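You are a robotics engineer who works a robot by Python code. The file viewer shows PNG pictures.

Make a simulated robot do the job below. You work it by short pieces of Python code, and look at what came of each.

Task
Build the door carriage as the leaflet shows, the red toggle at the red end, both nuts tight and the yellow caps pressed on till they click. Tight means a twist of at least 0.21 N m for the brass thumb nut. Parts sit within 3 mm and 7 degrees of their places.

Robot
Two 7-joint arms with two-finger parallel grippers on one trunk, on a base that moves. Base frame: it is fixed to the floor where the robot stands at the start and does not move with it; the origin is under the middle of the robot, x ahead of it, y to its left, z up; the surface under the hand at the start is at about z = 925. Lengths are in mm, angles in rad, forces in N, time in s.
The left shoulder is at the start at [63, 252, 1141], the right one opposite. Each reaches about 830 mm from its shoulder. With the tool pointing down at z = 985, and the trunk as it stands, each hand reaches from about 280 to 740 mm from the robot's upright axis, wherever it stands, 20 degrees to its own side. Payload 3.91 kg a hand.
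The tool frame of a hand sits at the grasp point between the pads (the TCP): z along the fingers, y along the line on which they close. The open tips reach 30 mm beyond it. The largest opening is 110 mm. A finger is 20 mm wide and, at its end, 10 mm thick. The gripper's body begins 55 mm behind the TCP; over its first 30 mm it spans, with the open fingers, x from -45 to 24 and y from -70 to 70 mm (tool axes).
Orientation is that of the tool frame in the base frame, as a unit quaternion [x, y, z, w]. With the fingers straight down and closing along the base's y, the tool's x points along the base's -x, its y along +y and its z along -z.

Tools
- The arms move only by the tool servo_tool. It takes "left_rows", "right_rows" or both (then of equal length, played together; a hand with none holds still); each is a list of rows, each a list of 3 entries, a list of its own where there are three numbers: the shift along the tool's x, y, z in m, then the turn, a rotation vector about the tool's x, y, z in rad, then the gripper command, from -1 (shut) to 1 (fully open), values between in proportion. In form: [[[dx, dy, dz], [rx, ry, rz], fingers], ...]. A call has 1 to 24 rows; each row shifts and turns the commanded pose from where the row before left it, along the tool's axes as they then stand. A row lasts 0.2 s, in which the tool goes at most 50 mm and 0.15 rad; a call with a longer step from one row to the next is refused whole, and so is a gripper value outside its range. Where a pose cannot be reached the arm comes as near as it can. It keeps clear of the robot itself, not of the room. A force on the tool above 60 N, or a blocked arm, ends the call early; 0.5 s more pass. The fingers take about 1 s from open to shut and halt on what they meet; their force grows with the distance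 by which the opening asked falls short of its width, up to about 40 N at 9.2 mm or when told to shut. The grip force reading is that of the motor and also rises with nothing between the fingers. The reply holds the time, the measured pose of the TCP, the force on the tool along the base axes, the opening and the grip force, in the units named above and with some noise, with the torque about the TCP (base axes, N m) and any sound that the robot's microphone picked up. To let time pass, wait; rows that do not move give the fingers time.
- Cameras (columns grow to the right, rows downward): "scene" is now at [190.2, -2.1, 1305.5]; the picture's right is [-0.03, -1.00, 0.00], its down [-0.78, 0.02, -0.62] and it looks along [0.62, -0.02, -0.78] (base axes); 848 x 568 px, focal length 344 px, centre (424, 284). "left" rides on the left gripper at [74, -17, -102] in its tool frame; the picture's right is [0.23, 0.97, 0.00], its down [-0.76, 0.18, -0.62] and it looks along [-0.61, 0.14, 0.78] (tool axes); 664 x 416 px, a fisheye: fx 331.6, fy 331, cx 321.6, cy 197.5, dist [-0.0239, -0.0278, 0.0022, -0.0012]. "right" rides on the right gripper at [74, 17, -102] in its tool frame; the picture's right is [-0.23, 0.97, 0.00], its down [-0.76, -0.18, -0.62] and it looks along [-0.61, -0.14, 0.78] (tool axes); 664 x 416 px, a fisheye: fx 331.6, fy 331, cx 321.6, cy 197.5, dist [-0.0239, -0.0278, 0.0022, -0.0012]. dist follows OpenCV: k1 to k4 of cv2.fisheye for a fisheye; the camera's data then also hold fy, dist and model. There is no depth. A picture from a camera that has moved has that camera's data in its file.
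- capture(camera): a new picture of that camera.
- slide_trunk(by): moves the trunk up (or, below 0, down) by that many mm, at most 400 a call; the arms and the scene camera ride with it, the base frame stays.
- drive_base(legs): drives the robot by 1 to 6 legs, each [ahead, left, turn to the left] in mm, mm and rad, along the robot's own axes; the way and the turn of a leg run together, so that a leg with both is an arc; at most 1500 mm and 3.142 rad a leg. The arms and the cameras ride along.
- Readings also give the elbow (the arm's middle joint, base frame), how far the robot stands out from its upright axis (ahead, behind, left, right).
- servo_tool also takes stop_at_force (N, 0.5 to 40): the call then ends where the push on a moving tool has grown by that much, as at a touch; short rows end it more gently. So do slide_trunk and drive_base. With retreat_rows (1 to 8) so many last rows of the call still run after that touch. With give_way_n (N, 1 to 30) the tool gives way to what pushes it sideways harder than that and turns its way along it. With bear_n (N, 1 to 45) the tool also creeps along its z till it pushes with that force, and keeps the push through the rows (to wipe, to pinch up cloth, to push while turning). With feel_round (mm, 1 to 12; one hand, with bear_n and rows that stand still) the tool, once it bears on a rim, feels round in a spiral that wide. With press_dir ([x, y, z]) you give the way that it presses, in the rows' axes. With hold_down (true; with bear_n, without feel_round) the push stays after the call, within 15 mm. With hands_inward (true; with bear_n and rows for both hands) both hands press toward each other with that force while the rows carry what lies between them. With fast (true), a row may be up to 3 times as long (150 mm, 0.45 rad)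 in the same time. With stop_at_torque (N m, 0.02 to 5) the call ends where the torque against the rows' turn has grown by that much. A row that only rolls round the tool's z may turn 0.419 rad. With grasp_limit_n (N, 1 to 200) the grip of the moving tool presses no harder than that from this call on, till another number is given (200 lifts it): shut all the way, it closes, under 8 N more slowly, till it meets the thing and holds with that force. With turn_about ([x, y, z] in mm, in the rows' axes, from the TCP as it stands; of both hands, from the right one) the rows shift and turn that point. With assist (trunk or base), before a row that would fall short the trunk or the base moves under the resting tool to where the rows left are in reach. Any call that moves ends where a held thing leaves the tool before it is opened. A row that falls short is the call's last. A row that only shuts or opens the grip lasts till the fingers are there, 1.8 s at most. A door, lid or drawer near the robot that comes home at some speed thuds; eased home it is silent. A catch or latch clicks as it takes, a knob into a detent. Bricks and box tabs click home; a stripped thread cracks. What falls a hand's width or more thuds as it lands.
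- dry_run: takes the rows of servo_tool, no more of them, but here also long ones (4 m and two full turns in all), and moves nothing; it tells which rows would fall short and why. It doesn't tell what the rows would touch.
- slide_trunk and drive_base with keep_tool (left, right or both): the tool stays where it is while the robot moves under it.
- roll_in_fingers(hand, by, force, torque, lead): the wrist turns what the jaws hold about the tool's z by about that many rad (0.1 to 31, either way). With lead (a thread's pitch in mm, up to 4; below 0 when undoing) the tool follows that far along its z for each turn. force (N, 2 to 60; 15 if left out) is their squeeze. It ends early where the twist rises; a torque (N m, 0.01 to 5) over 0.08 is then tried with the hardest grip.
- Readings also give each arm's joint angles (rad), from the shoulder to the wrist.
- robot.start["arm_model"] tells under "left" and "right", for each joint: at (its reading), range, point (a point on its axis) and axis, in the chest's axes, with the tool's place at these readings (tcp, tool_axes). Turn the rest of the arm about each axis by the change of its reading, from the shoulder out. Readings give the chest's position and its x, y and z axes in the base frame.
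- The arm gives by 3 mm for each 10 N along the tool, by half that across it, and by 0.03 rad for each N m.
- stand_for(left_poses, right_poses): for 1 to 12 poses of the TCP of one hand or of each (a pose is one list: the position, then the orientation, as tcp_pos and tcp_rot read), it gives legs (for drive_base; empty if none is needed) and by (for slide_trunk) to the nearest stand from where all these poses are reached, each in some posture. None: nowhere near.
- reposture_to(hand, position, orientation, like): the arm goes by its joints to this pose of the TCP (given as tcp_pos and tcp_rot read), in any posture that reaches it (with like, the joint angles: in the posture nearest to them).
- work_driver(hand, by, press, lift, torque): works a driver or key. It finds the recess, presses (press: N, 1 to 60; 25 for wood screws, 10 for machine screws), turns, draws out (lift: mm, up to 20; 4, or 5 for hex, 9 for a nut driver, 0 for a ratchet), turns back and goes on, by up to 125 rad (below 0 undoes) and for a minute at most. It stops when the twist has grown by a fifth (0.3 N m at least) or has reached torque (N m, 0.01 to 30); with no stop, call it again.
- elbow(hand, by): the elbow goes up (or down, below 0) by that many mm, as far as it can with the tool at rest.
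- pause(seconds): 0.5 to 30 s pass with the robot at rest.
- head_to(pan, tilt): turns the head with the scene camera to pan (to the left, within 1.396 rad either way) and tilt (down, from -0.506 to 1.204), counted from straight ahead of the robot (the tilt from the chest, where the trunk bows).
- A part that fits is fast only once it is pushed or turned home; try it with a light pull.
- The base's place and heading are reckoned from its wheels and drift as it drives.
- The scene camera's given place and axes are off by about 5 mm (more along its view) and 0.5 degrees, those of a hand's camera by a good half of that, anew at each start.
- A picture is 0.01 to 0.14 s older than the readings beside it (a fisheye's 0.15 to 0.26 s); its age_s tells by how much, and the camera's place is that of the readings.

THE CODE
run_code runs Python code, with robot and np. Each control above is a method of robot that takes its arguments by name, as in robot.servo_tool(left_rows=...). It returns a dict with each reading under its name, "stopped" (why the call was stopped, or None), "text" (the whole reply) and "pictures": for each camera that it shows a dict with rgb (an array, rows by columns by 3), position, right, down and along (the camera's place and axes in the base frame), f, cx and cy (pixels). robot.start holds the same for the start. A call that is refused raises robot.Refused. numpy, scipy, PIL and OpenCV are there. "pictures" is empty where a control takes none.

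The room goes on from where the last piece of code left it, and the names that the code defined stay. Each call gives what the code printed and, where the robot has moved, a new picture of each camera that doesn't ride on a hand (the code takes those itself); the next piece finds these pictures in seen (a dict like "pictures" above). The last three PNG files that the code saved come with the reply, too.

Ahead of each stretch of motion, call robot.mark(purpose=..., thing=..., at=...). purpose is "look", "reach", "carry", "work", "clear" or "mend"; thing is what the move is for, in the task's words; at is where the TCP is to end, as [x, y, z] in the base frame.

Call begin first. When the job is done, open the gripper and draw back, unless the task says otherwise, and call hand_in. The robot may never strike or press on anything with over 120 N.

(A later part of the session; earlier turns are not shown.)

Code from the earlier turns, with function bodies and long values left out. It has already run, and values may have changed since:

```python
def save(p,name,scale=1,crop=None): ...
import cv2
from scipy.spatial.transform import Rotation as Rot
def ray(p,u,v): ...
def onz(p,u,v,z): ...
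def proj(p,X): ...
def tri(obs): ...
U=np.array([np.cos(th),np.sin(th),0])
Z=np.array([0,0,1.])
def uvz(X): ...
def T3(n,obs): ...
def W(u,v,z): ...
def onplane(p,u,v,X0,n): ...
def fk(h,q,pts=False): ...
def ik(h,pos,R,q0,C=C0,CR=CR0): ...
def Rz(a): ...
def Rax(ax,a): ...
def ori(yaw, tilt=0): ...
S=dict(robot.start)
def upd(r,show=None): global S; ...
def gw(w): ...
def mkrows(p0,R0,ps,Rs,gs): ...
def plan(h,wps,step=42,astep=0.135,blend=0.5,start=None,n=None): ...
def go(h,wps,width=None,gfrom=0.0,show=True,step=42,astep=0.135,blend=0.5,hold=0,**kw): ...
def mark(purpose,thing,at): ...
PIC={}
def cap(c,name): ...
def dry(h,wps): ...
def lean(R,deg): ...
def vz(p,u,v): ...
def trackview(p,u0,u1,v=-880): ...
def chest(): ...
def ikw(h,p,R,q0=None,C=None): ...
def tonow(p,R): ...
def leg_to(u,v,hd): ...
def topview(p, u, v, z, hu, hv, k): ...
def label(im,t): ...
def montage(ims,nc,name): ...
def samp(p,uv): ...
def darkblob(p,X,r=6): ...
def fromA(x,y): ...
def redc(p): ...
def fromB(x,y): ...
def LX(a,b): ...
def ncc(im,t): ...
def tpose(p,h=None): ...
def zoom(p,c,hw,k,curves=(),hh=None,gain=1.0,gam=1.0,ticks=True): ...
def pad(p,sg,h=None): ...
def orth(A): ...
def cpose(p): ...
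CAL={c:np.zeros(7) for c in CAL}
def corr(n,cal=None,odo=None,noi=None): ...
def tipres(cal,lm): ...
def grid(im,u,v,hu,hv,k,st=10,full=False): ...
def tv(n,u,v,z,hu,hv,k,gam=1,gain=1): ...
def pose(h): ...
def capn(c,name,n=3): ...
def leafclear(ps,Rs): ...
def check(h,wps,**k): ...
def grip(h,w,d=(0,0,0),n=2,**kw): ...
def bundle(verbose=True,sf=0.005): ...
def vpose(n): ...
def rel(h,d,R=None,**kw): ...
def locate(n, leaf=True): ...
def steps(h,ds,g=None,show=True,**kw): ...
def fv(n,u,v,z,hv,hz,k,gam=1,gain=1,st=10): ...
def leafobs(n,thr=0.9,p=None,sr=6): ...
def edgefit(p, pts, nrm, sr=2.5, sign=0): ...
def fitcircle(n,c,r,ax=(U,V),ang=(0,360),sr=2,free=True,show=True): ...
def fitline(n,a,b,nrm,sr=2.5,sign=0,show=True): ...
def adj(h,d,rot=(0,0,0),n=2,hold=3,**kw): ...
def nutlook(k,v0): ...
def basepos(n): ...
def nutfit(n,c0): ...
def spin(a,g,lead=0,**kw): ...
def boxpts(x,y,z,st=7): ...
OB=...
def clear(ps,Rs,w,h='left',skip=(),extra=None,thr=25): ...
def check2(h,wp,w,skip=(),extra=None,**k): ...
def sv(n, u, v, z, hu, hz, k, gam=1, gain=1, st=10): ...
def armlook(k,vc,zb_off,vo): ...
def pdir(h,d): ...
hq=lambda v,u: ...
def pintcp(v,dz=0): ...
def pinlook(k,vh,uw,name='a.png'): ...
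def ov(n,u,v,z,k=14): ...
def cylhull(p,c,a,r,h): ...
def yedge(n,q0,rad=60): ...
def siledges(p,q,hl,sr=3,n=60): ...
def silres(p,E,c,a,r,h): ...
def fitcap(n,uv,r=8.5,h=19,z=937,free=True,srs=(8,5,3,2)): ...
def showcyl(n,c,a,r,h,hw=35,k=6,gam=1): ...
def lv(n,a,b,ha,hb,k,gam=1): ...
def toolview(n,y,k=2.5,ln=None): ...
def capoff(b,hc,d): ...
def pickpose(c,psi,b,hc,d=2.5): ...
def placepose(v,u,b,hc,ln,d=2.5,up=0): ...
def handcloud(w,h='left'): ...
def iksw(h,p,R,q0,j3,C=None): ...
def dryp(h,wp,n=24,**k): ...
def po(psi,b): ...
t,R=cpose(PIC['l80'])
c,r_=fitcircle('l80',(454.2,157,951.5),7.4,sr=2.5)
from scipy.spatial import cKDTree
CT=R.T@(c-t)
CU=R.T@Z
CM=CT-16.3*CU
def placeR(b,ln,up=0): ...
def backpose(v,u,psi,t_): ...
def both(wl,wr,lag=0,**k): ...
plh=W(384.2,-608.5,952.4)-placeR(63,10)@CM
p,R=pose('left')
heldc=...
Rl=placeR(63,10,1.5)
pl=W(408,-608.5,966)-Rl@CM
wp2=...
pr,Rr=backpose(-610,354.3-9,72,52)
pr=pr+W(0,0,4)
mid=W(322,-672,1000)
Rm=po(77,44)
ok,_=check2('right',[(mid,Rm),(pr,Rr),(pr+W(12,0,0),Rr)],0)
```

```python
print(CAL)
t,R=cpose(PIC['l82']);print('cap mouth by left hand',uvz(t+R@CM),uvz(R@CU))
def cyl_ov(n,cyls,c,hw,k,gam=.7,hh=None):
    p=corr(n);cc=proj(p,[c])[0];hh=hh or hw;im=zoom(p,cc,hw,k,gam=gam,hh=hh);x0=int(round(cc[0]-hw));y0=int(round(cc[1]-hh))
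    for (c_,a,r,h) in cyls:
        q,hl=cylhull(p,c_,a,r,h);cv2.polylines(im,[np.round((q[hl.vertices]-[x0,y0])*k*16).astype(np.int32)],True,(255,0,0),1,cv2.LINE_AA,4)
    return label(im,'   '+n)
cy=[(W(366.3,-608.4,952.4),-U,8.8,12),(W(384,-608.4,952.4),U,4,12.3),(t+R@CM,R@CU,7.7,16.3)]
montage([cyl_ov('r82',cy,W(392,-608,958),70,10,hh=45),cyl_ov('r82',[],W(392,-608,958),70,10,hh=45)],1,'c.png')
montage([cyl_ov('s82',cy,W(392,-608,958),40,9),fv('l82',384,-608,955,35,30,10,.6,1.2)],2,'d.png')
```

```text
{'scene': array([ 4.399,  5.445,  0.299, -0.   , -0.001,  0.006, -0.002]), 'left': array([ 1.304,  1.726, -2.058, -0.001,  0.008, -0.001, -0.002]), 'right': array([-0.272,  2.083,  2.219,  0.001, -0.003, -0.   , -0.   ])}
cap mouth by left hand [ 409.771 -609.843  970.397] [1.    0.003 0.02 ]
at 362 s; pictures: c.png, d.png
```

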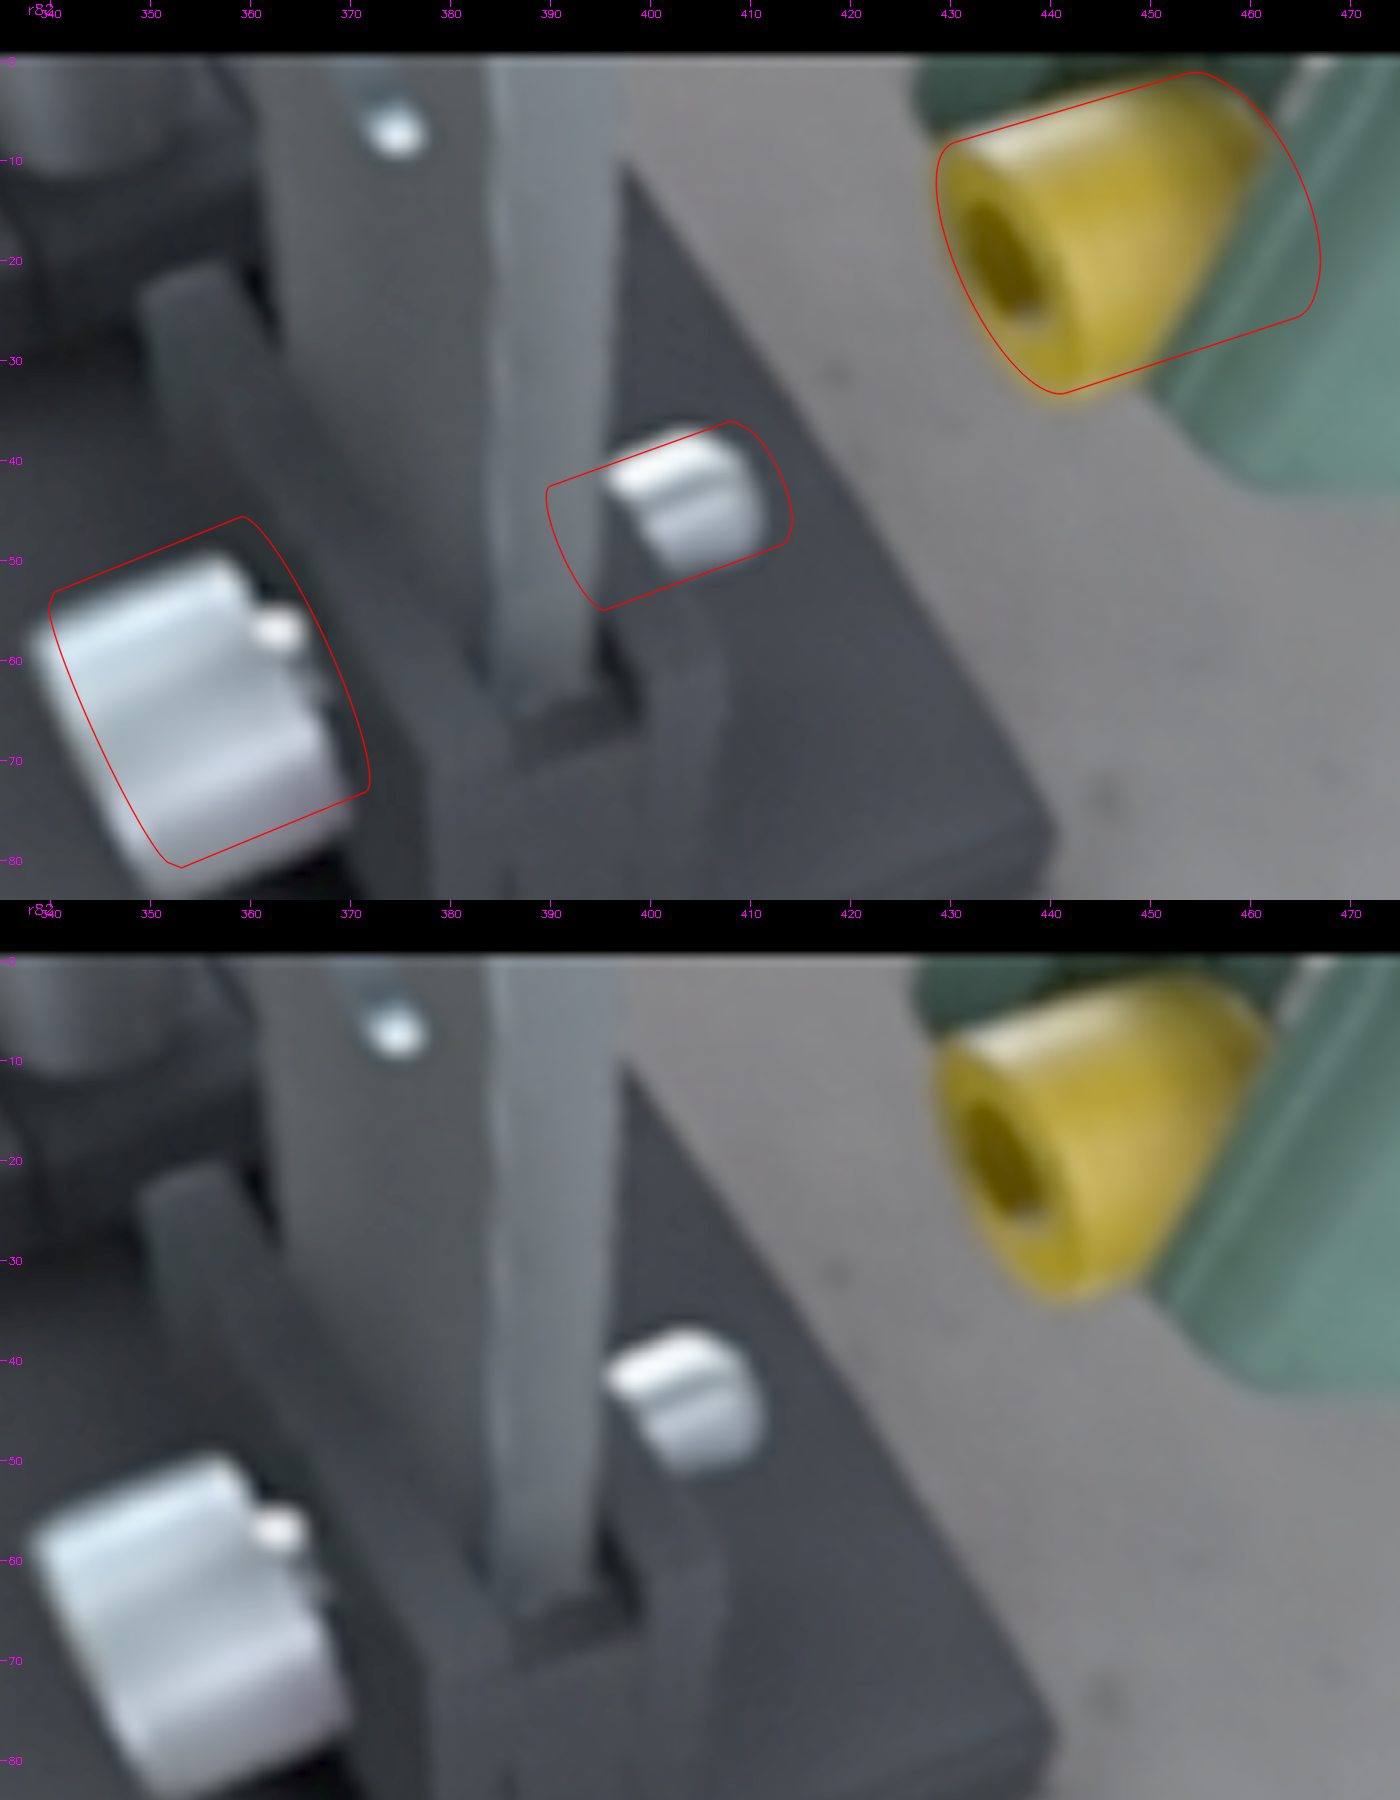

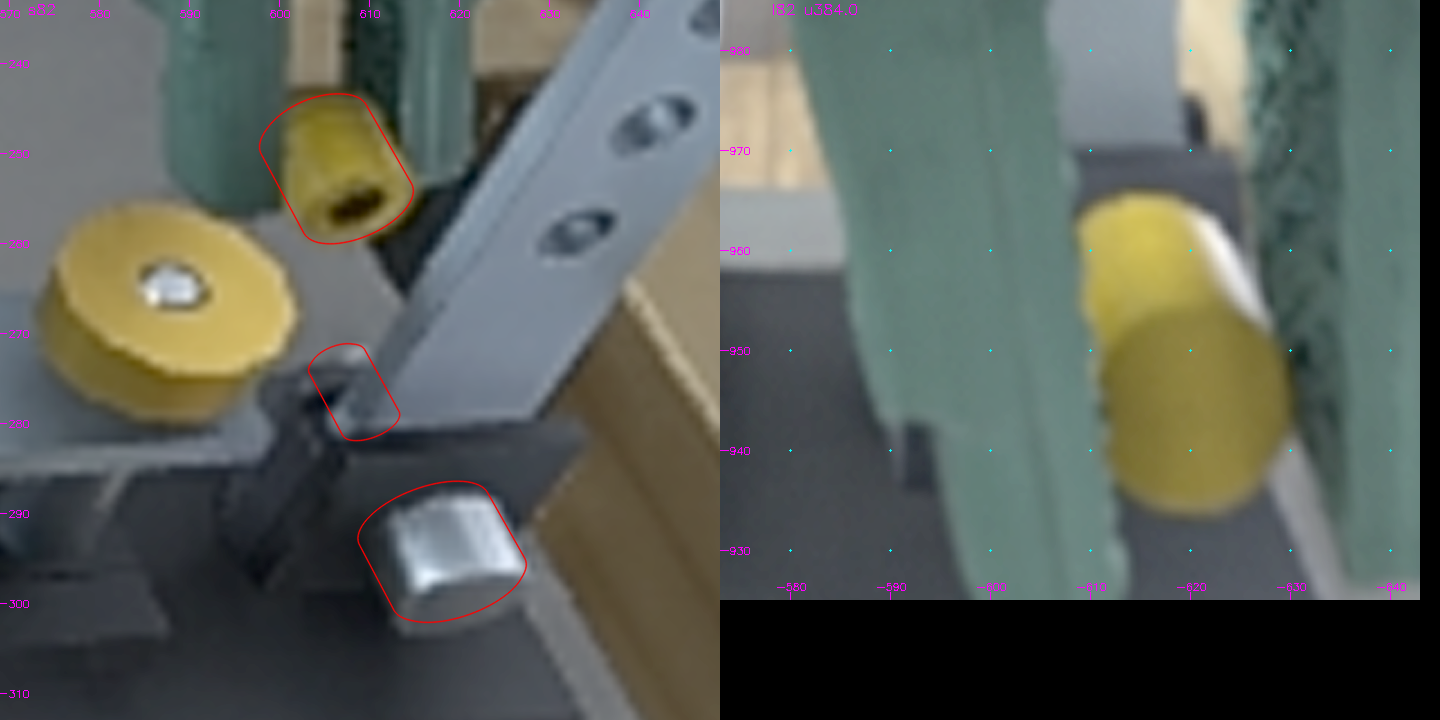

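```python
mark('reach','pin head',pr+W(7,0,0))
go('right',[(pr+W(-3,0,0),Rr)],hold=0);print(uvz(S['right_elbow']),S['right_joint angles'])
t,R=pose('right');d=uvz(pr-t)
steps('right',[(2,d[1],d[2]),(2,0,0)]+[(1,0,0)]*12,stop_at_force=3)
upd(robot.pause(seconds=0.5),['right']);print(uvz(S['right_elbow']),uvz(S['right_mean force']),uvz(S['left_mean force']))
capn('right','r83');capn('scene','s83')
tl,Rl_=pose('left');cy=[(W(366.3,-608.4,952.4),-U,8.8,12),(W(384,-608.4,952.4),U,4,12.3),(tl+Rl_@CM,Rl_@CU,7.7,16.3)]
montage([cyl_ov('r83',cy,W(385,-608,958),100,6,hh=60),cyl_ov('s83',cy,W(380,-608,958),40,9)],2,'c.png')
```

```text
right uvz [ 327.396 -631.302  968.9  ] F [ 0.316 -0.012  0.3  ] M [ 0.006 -0.013 -0.03 ] w 0.0 g 29.3
  t 363.5 stopped None ["right joints allow a turn about the tool's z of: [4.887, -1.745]", 'stops so far: 1']
  rows 3 err [ 0.018 -0.953  0.469] [ 0.298 -0.301  0.07 ]
[  -2.356 -840.552 1185.9  ] [2.265, 0.789, -2.089, 1.693, -0.435, 0.845, -1.489]
right uvz [ 336.96  -629.452  966.6  ] F [-1.207 -0.935 -0.4  ] M [-0.022 -0.002  0.02 ] w 0.0 g 28.9
  t 366.5 stopped stopped in row 13 (right hand): the force on the tool changed by as much as was asked; the commanded pose now lies on the row's line, as far along as the tool got ["right joints allow a turn about the tool's z of: [4.887, -1.745]", 'stops so far: 1', "stopped in row 13 (right hand): the force on the tool changed by as much as was asked; the commanded pose now lies on the row's line, as far along as the tool got"]
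  at [ 336.957 -629.533  967.717] moved [11.866  2.078 -1.046]
right uvz [ 336.96  -629.452  966.6  ] F [-1.206 -0.08   0.6  ] M [-0.037  0.014  0.05 ] w 0.0 g 29.6
  t 367.0 stopped None ['stops so far: 1']
[   5.419 -837.495 1188.2  ] [-0.882  0.182  0.01 ] [0.315 0.127 0.01 ]
at 367 s; pictures: scene
```

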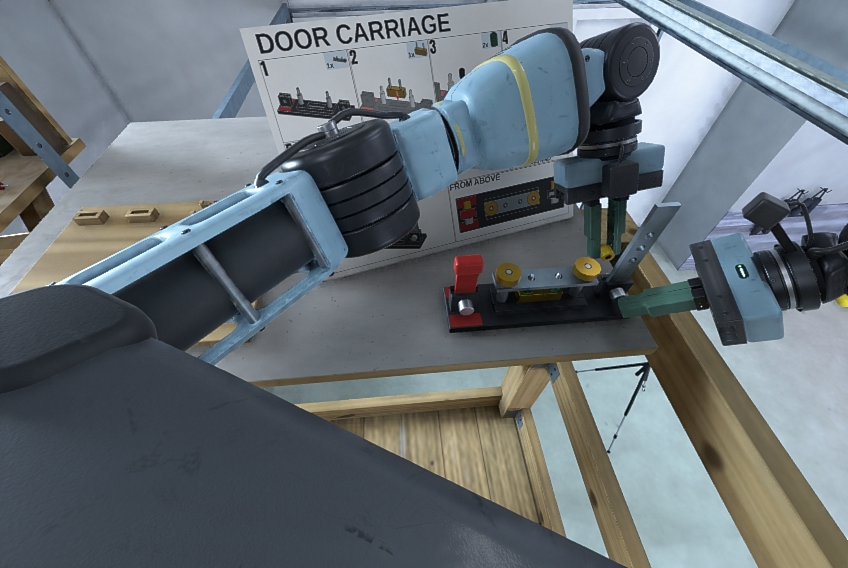

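```python
montage([cyl_ov('r83',cy,W(385,-608,958),100,6,hh=60),cyl_ov('s83',cy,W(380,-608,958),40,9)],2,'p83.png')
print(uvz(tl+Rl_@CM))
```

```text
[ 409.647 -609.888  970.483]
at 367 s; pictures: none, as the robot has not moved
```

```python
montage([cyl_ov('r83',cy,W(385,-608,958),100,7,hh=55),cyl_ov('r83',[],W(385,-608,958),100,7,hh=55)],1,'p83.png')
```

```text
at 367 s; pictures: p83.png
```

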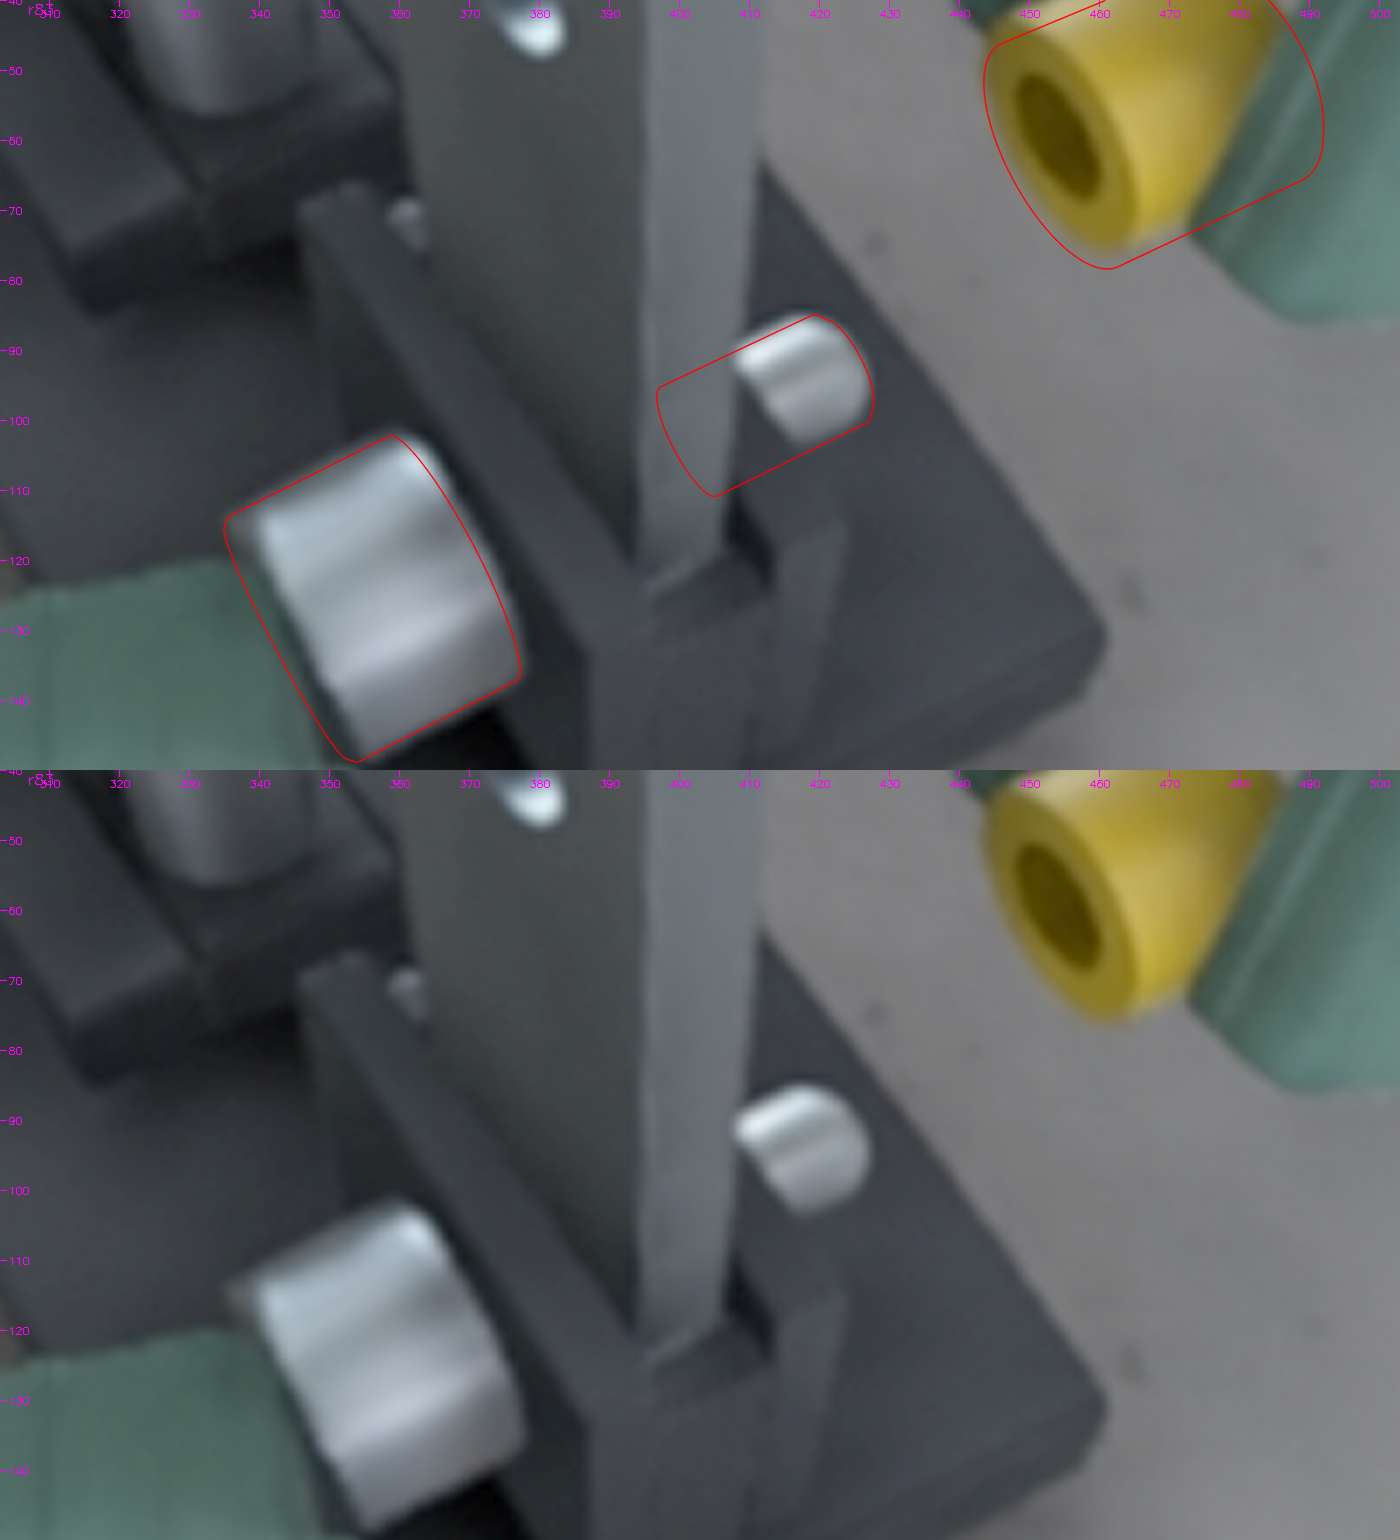

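```python
Rl=placeR(63,10,0.3);pl=W(401,-608.5,953.6)-Rl@CM
mark('carry','yellow cap',pl)
tl,Rl_=pose('left');d=uvz(pl-tl);rot=np.degrees(uvz(Rot.from_matrix(Rl@Rl_.T).as_rotvec()));print(d,rot)
adj('left',d,rot,n=3,hold=3,stop_at_force=3)
def caplook(k,vh=-608.4,uw=384):
    capn('right','r'+k);capn('left','l'+k);capn('scene','s'+k)
    t,R=cpose(PIC['l'+k]);m=t+R@CM;print('mouth by left',uvz(m),uvz(R@CU))
    cy=[(W(uw,vh,952.4),U,4,12.3),(m,R@CU,7.7,16.3)]
    montage([tv('r'+k,390,vh,952.4,42,22,10,.6,1.2),fv('l'+k,uw,vh,957,24,22,15,.6,1.2),cyl_ov('l'+k,cy,W(uw+8,vh,955),35,10)],3,'p'+k+'.png')
caplook('84')
```

```text
[ -8.202   1.176 -17.404] [ 0.357  1.222 -0.194]
left uvz [ 427.416 -605.16   974.3  ] F [-0.503  0.083  0.3  ] M [ 0.009 -0.004  0.   ] w 15.2 g 39.6
  t 368.5 stopped None ["left joints allow a turn about the tool's z of: [1.047, -4.887]", 'stops so far: 1']
mouth by left [ 402.11  -607.815  954.197] [1.    0.002 0.001]
at 369 s; pictures: scene
```

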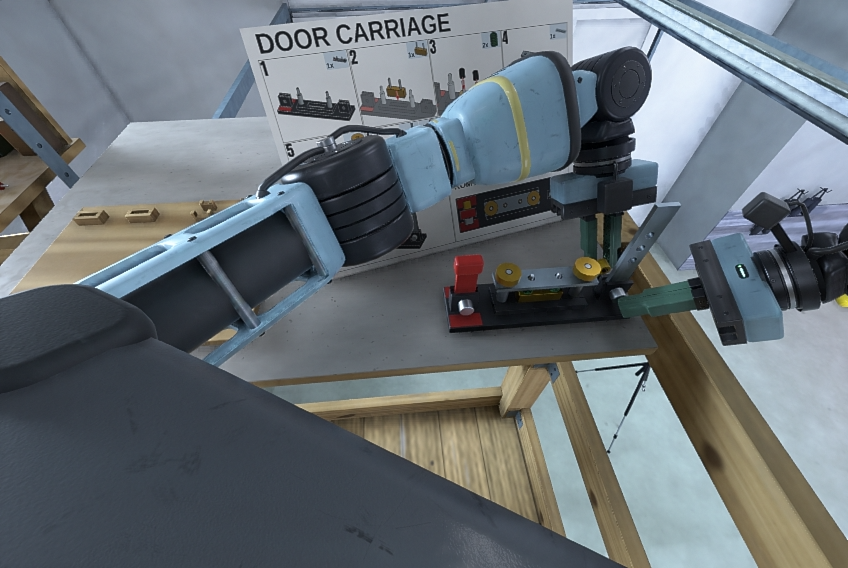

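```python
def capshow(k,vh=-608.4,uw=384):
    t,R=cpose(PIC['l'+k]);m=t+R@CM;print('mouth by left',uvz(m),uvz(R@CU))
    cy=[(W(uw,vh,952.4),U,4,12.3),(m,R@CU,7.7,16.3)]
    montage([tv('r'+k,395,vh,952.4,25,22,14,.6,1.2),fv('l'+k,uw,vh,957,24,25,14,.6,1.2),cyl_ov('l'+k,cy,W(uw+8,vh,955),35,10),cyl_ov('r'+k,cy,W(uw+16,vh,953),35,10)],2,'p'+k+'.png')
def caplook(k,**a):
    capn('right','r'+k);capn('left','l'+k);capn('scene','s'+k);capshow(k,**a)
capshow('84')
```

```text
mouth by left [ 402.11  -607.815  954.197] [1.    0.002 0.001]
at 369 s; pictures: p84.png
```

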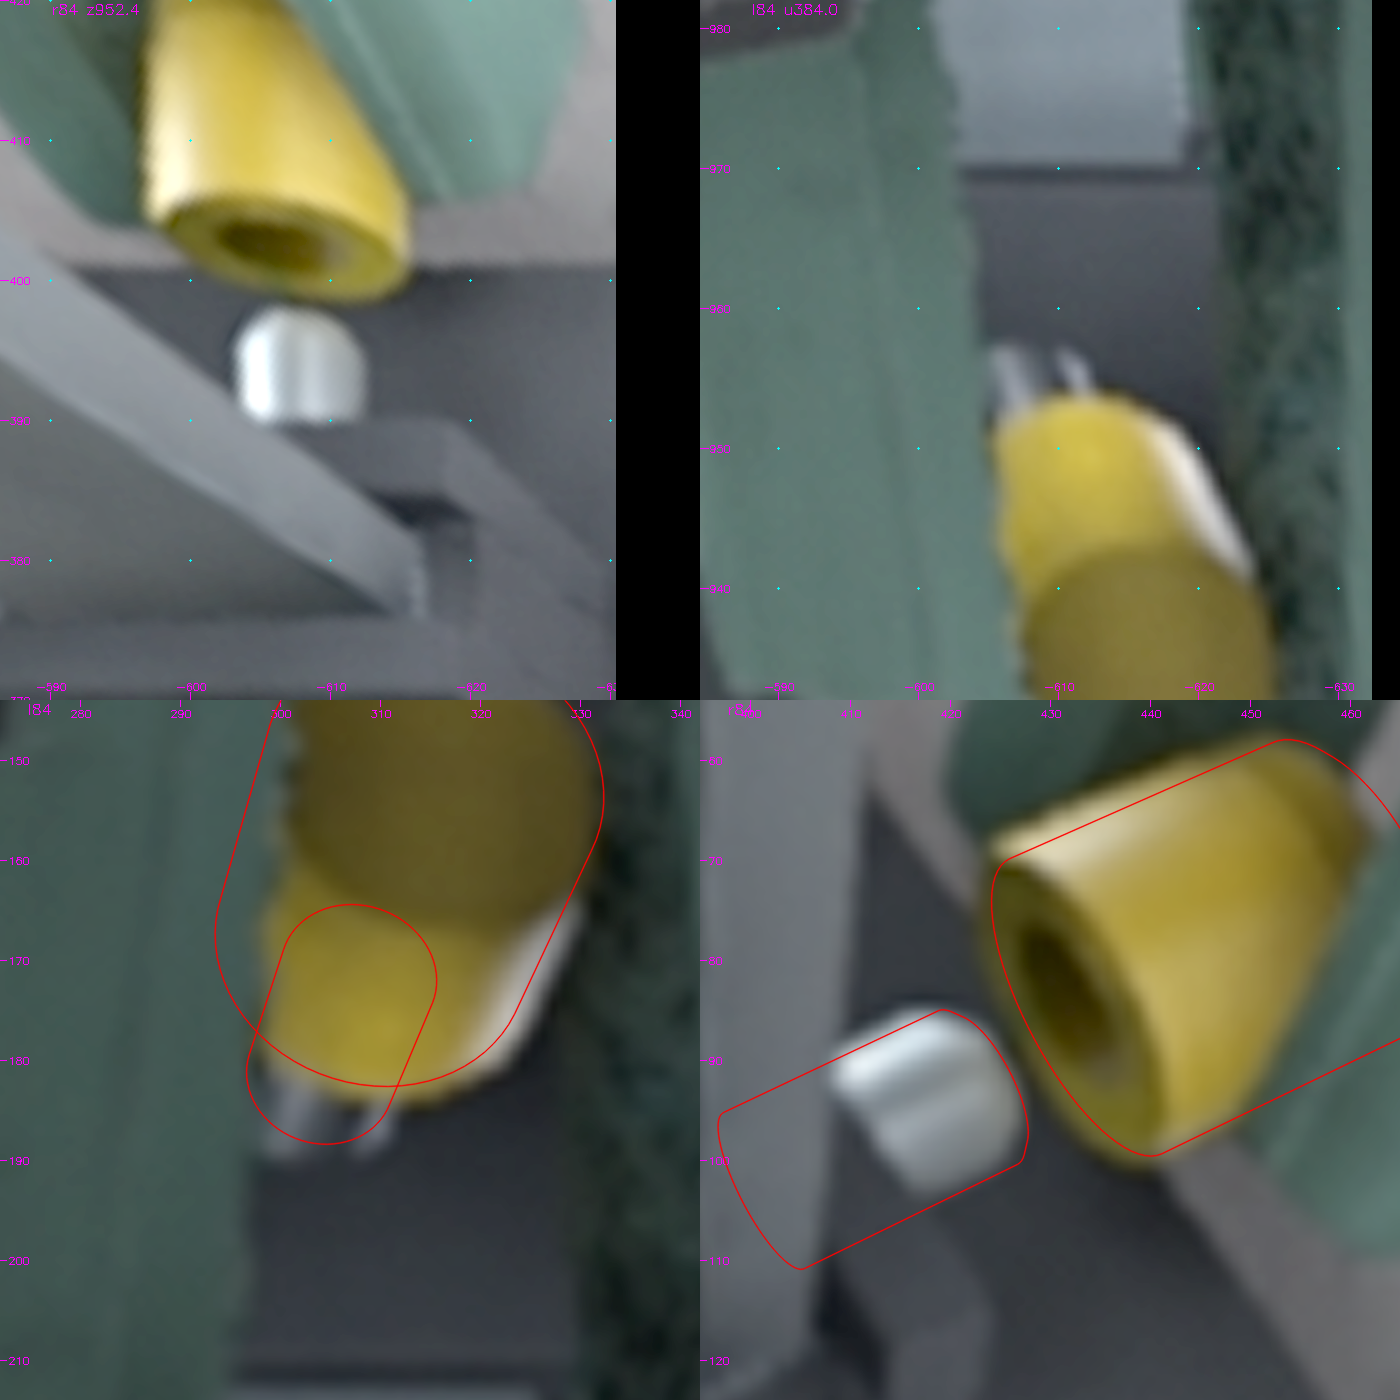

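```python
mark('carry','yellow cap',pl+W(-4,0,0))
steps('left',[(-2.5,-1.2,-1.4),(-2,0,0),(0,0,0),(0,0,0),(0,0,0)],stop_at_force=3)
caplook('85')
```

```text
left uvz [ 423.764 -605.495  972.9  ] F [-0.129 -0.058 -0.8  ] M [ 0.013  0.006 -0.02 ] w 15.2 g 40.5
  t 369.7 stopped None ["left joints allow a turn about the tool's z of: [1.047, -4.887]", 'stops so far: 1']
  at [ 423.188 -605.408  971.031] moved [-4.498 -1.036 -3.242]
mouth by left [ 397.603 -608.766  950.954] [1.    0.001 0.001]
at 370 s; pictures: scene, p85.png
```

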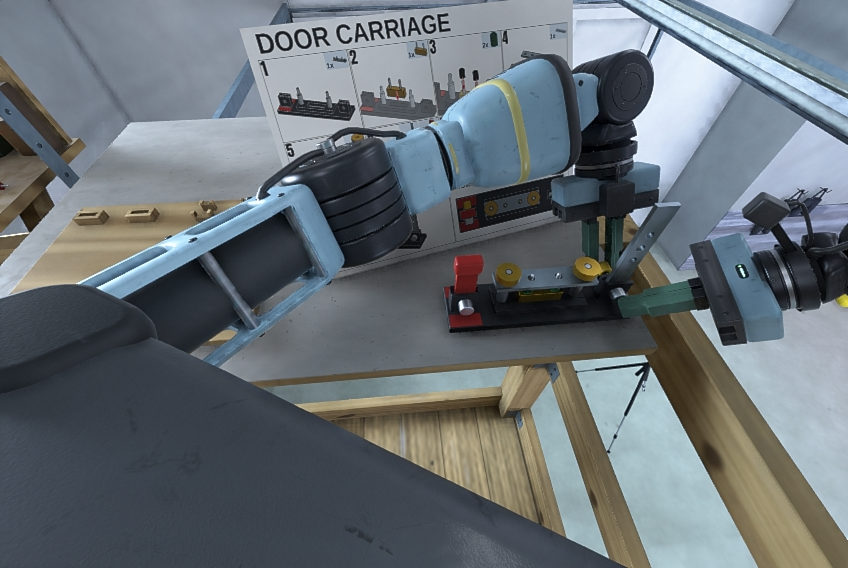

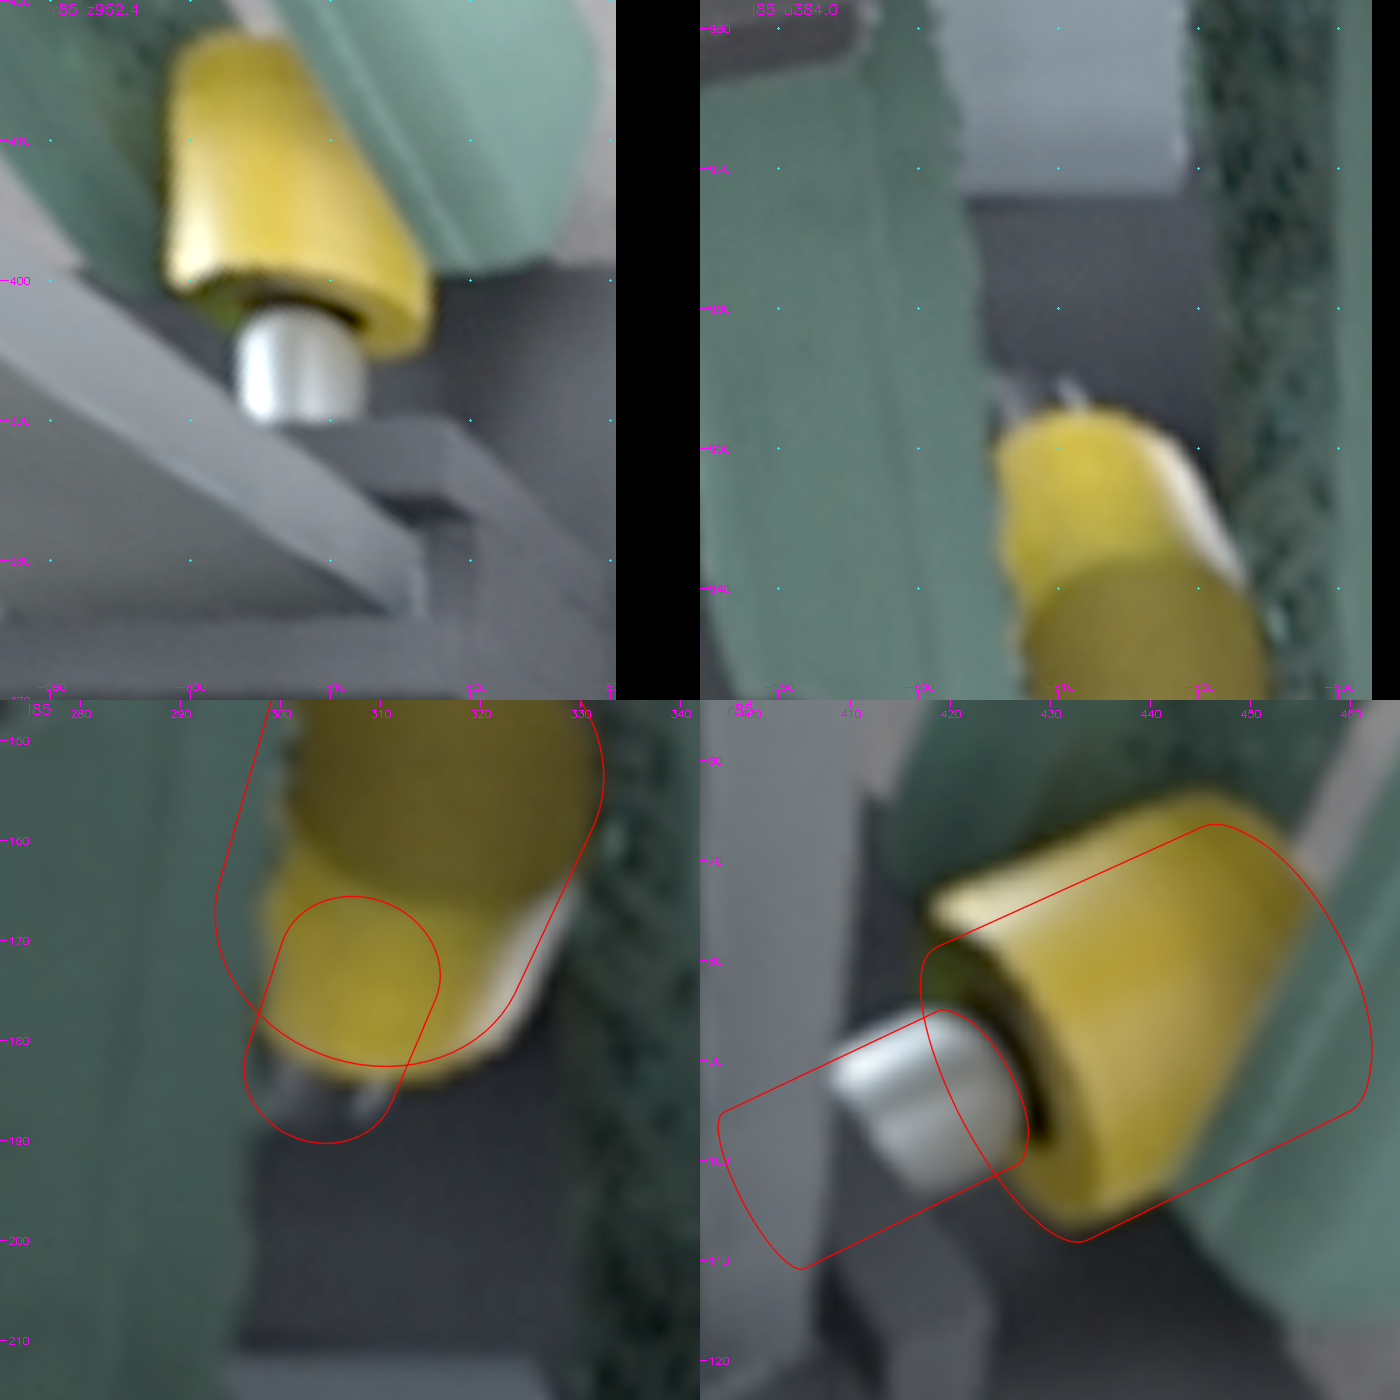

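```python
mark('work','yellow cap',plh)
r=steps('left',[(-1.5,0,0)]*12,stop_at_force=6)
r=upd(robot.pause(seconds=0.5),['left','right']);print(uvz(S['left_mean force']),uvz(S['right_mean force']))
capn('right','r86');capn('left','l86')
def gap(k,vh=-608.4): montage([tv('r'+k,378,vh,952.4,40,22,12,.6,1.2),zoom(PIC['r'+k],proj(corr('r'+k),[W(382,vh,953)])[0],68,7,gam=.6),zoom(PIC['l'+k],(312,175),48,10,gam=.6)][:2],2,'p'+k+'.png')
gap('86')
```

```text
left uvz [ 410.14  -605.923  972.   ] F [ 1.791  0.501 -1.5  ] M [ 0.028 -0.011 -0.03 ] w 15.2 g 39.8
  t 372.7 stopped stopped in row 12 (left hand): the force on the tool changed by as much as was asked; the commanded pose now lies on the row's line, as far along as the tool got ["left joints allow a turn about the tool's z of: [1.047, -4.712]", 'heard: snap', 'stops so far: 1', "stopped in row 12 (left hand): the force on the tool changed by as much as was asked; the commanded pose now lies on the row's line, as far along as the tool got"]
  at [ 409.494 -605.318  970.987] moved [-13.694   0.09   -0.043]
left uvz [ 409.918 -605.947  971.9  ] F [ 2.671  1.986 -1.   ] M [ 0.018 -0.039 -0.08 ] w 15.2 g 39.8
right uvz [ 336.785 -629.066  967.3  ] F [-2.119 -0.805  0.8  ] M [0.007 0.019 0.03 ] w 0.0 g 29.3
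  t 373.2 stopped None ['stops so far: 1']
[ 1.792  0.843 -0.15 ] [-1.55 -0.4   0.17]
at 373 s; pictures: scene, p86.png
```

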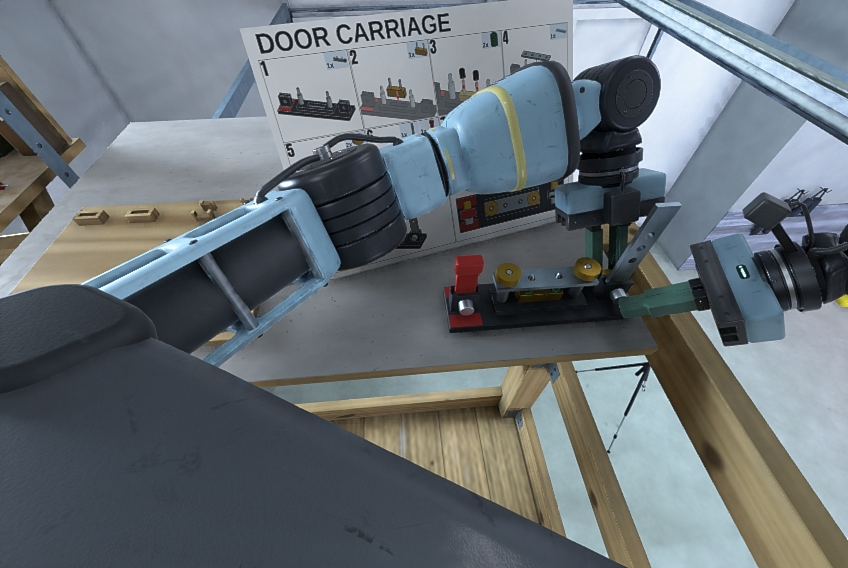

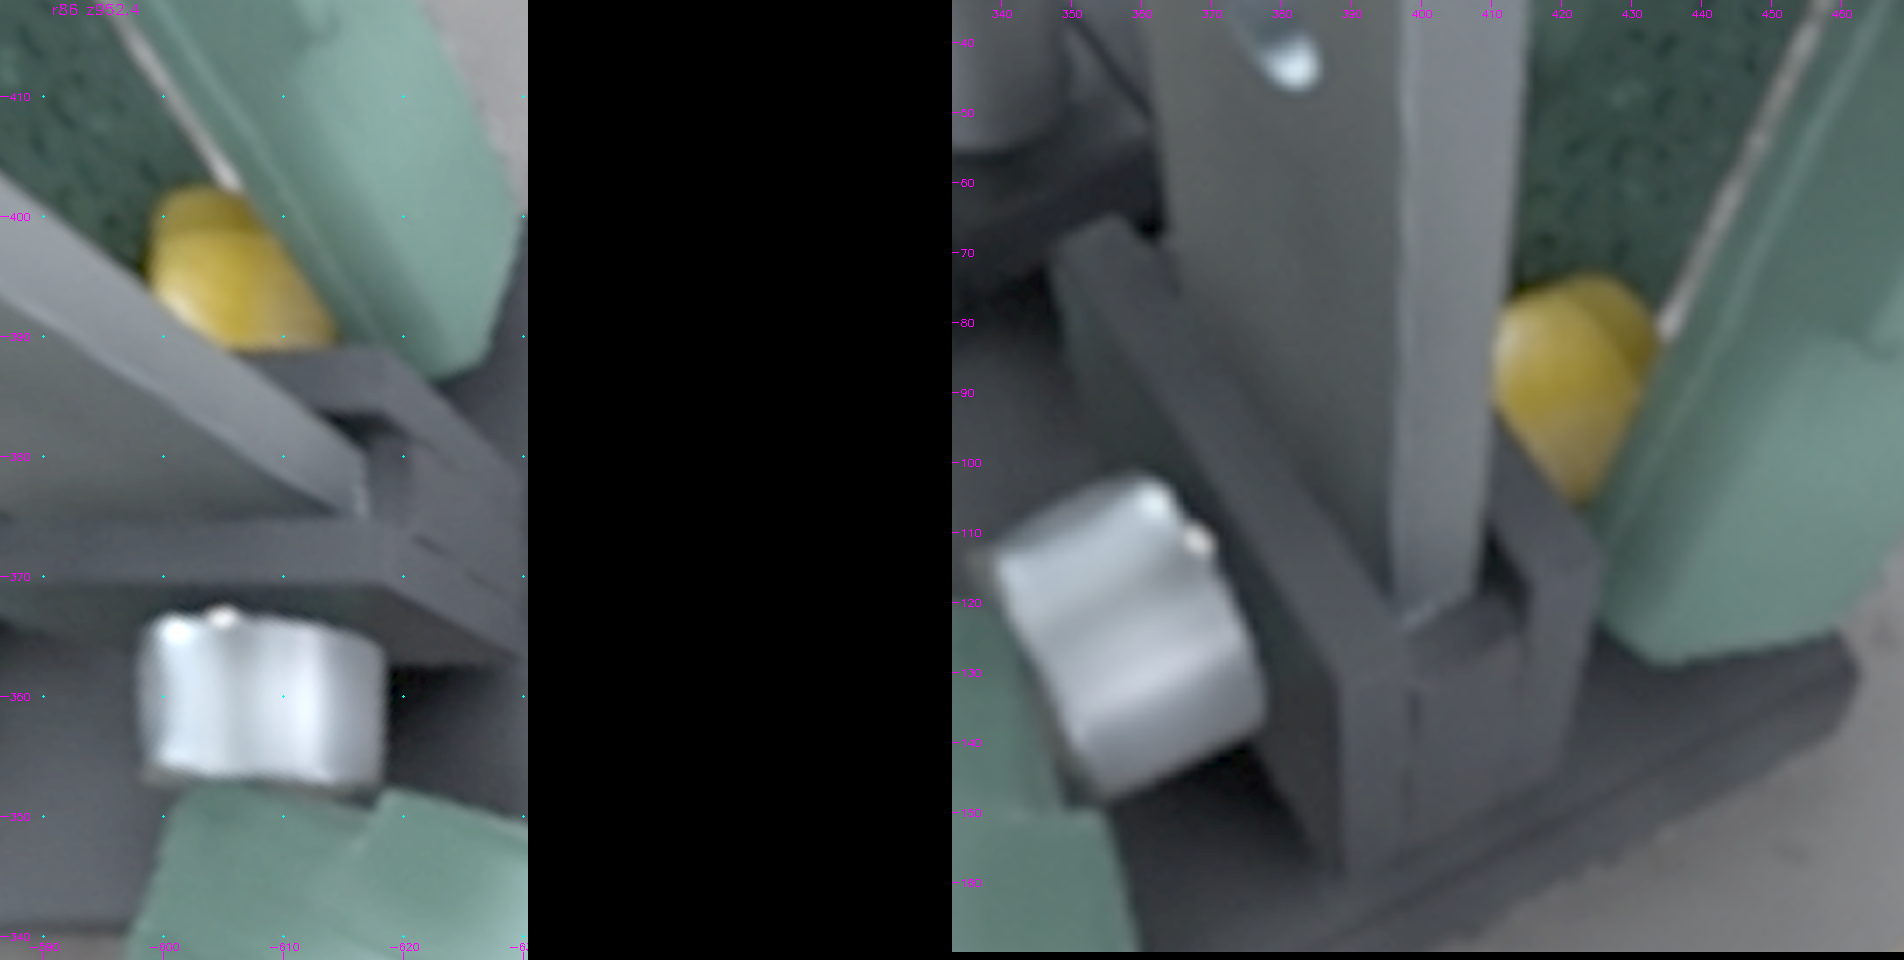

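```python
mark('work','yellow cap',plh+W(1,0,0))
r=steps('left',[(1.0,0,0)]*6+[(0,0,0)]*3,stop_at_force=5)
r=upd(robot.pause(seconds=0.5),['left','right']);print(uvz(S['left_mean force']),uvz(S['right_mean force']))
capn('right','r87');capn('left','l87')
montage([tv('r86',378,-608.4,952.4,32,22,11,.6,1.2),tv('r87',378,-608.4,952.4,32,22,11,.6,1.2),zoom(PIC['l86'],(312,175),30,8,gam=.6,hh=44),zoom(PIC['l87'],(312,175),30,8,gam=.6,hh=44)],4,'p87.png')
```

```text
left uvz [ 412.272 -604.802  972.6  ] F [-0.75  -0.573  0.5  ] M [ 0.009 -0.004  0.   ] w 15.2 g 40.1
  t 375.0 stopped stopped in row 6 (left hand): the force on the tool changed by as much as was asked; the commanded pose now lies on the row's line, as far along as the tool got ["left joints allow a turn about the tool's z of: [1.047, -4.712]", 'stops so far: 1', "stopped in row 6 (left hand): the force on the tool changed by as much as was asked; the commanded pose now lies on the row's line, as far along as the tool got"]
  at [ 410.783 -606.41   970.065] moved [ 1.429 -1.003 -0.898]
left uvz [ 412.272 -604.802  972.6  ] F [-1.639 -0.665  0.2  ] M [-0.048 -0.014  0.03 ] w 15.2 g 39.8
right uvz [ 337.101 -629.078  967.2  ] F [ 0.246 -0.199  0.   ] M [-0.013 -0.006  0.04 ] w 0.0 g 29.4
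  t 375.5 stopped None ['stops so far: 1']
[-0.277  0.03   0.06 ] [-0.029 -0.106  0.14 ]
at 376 s; pictures: scene, p87.png
```

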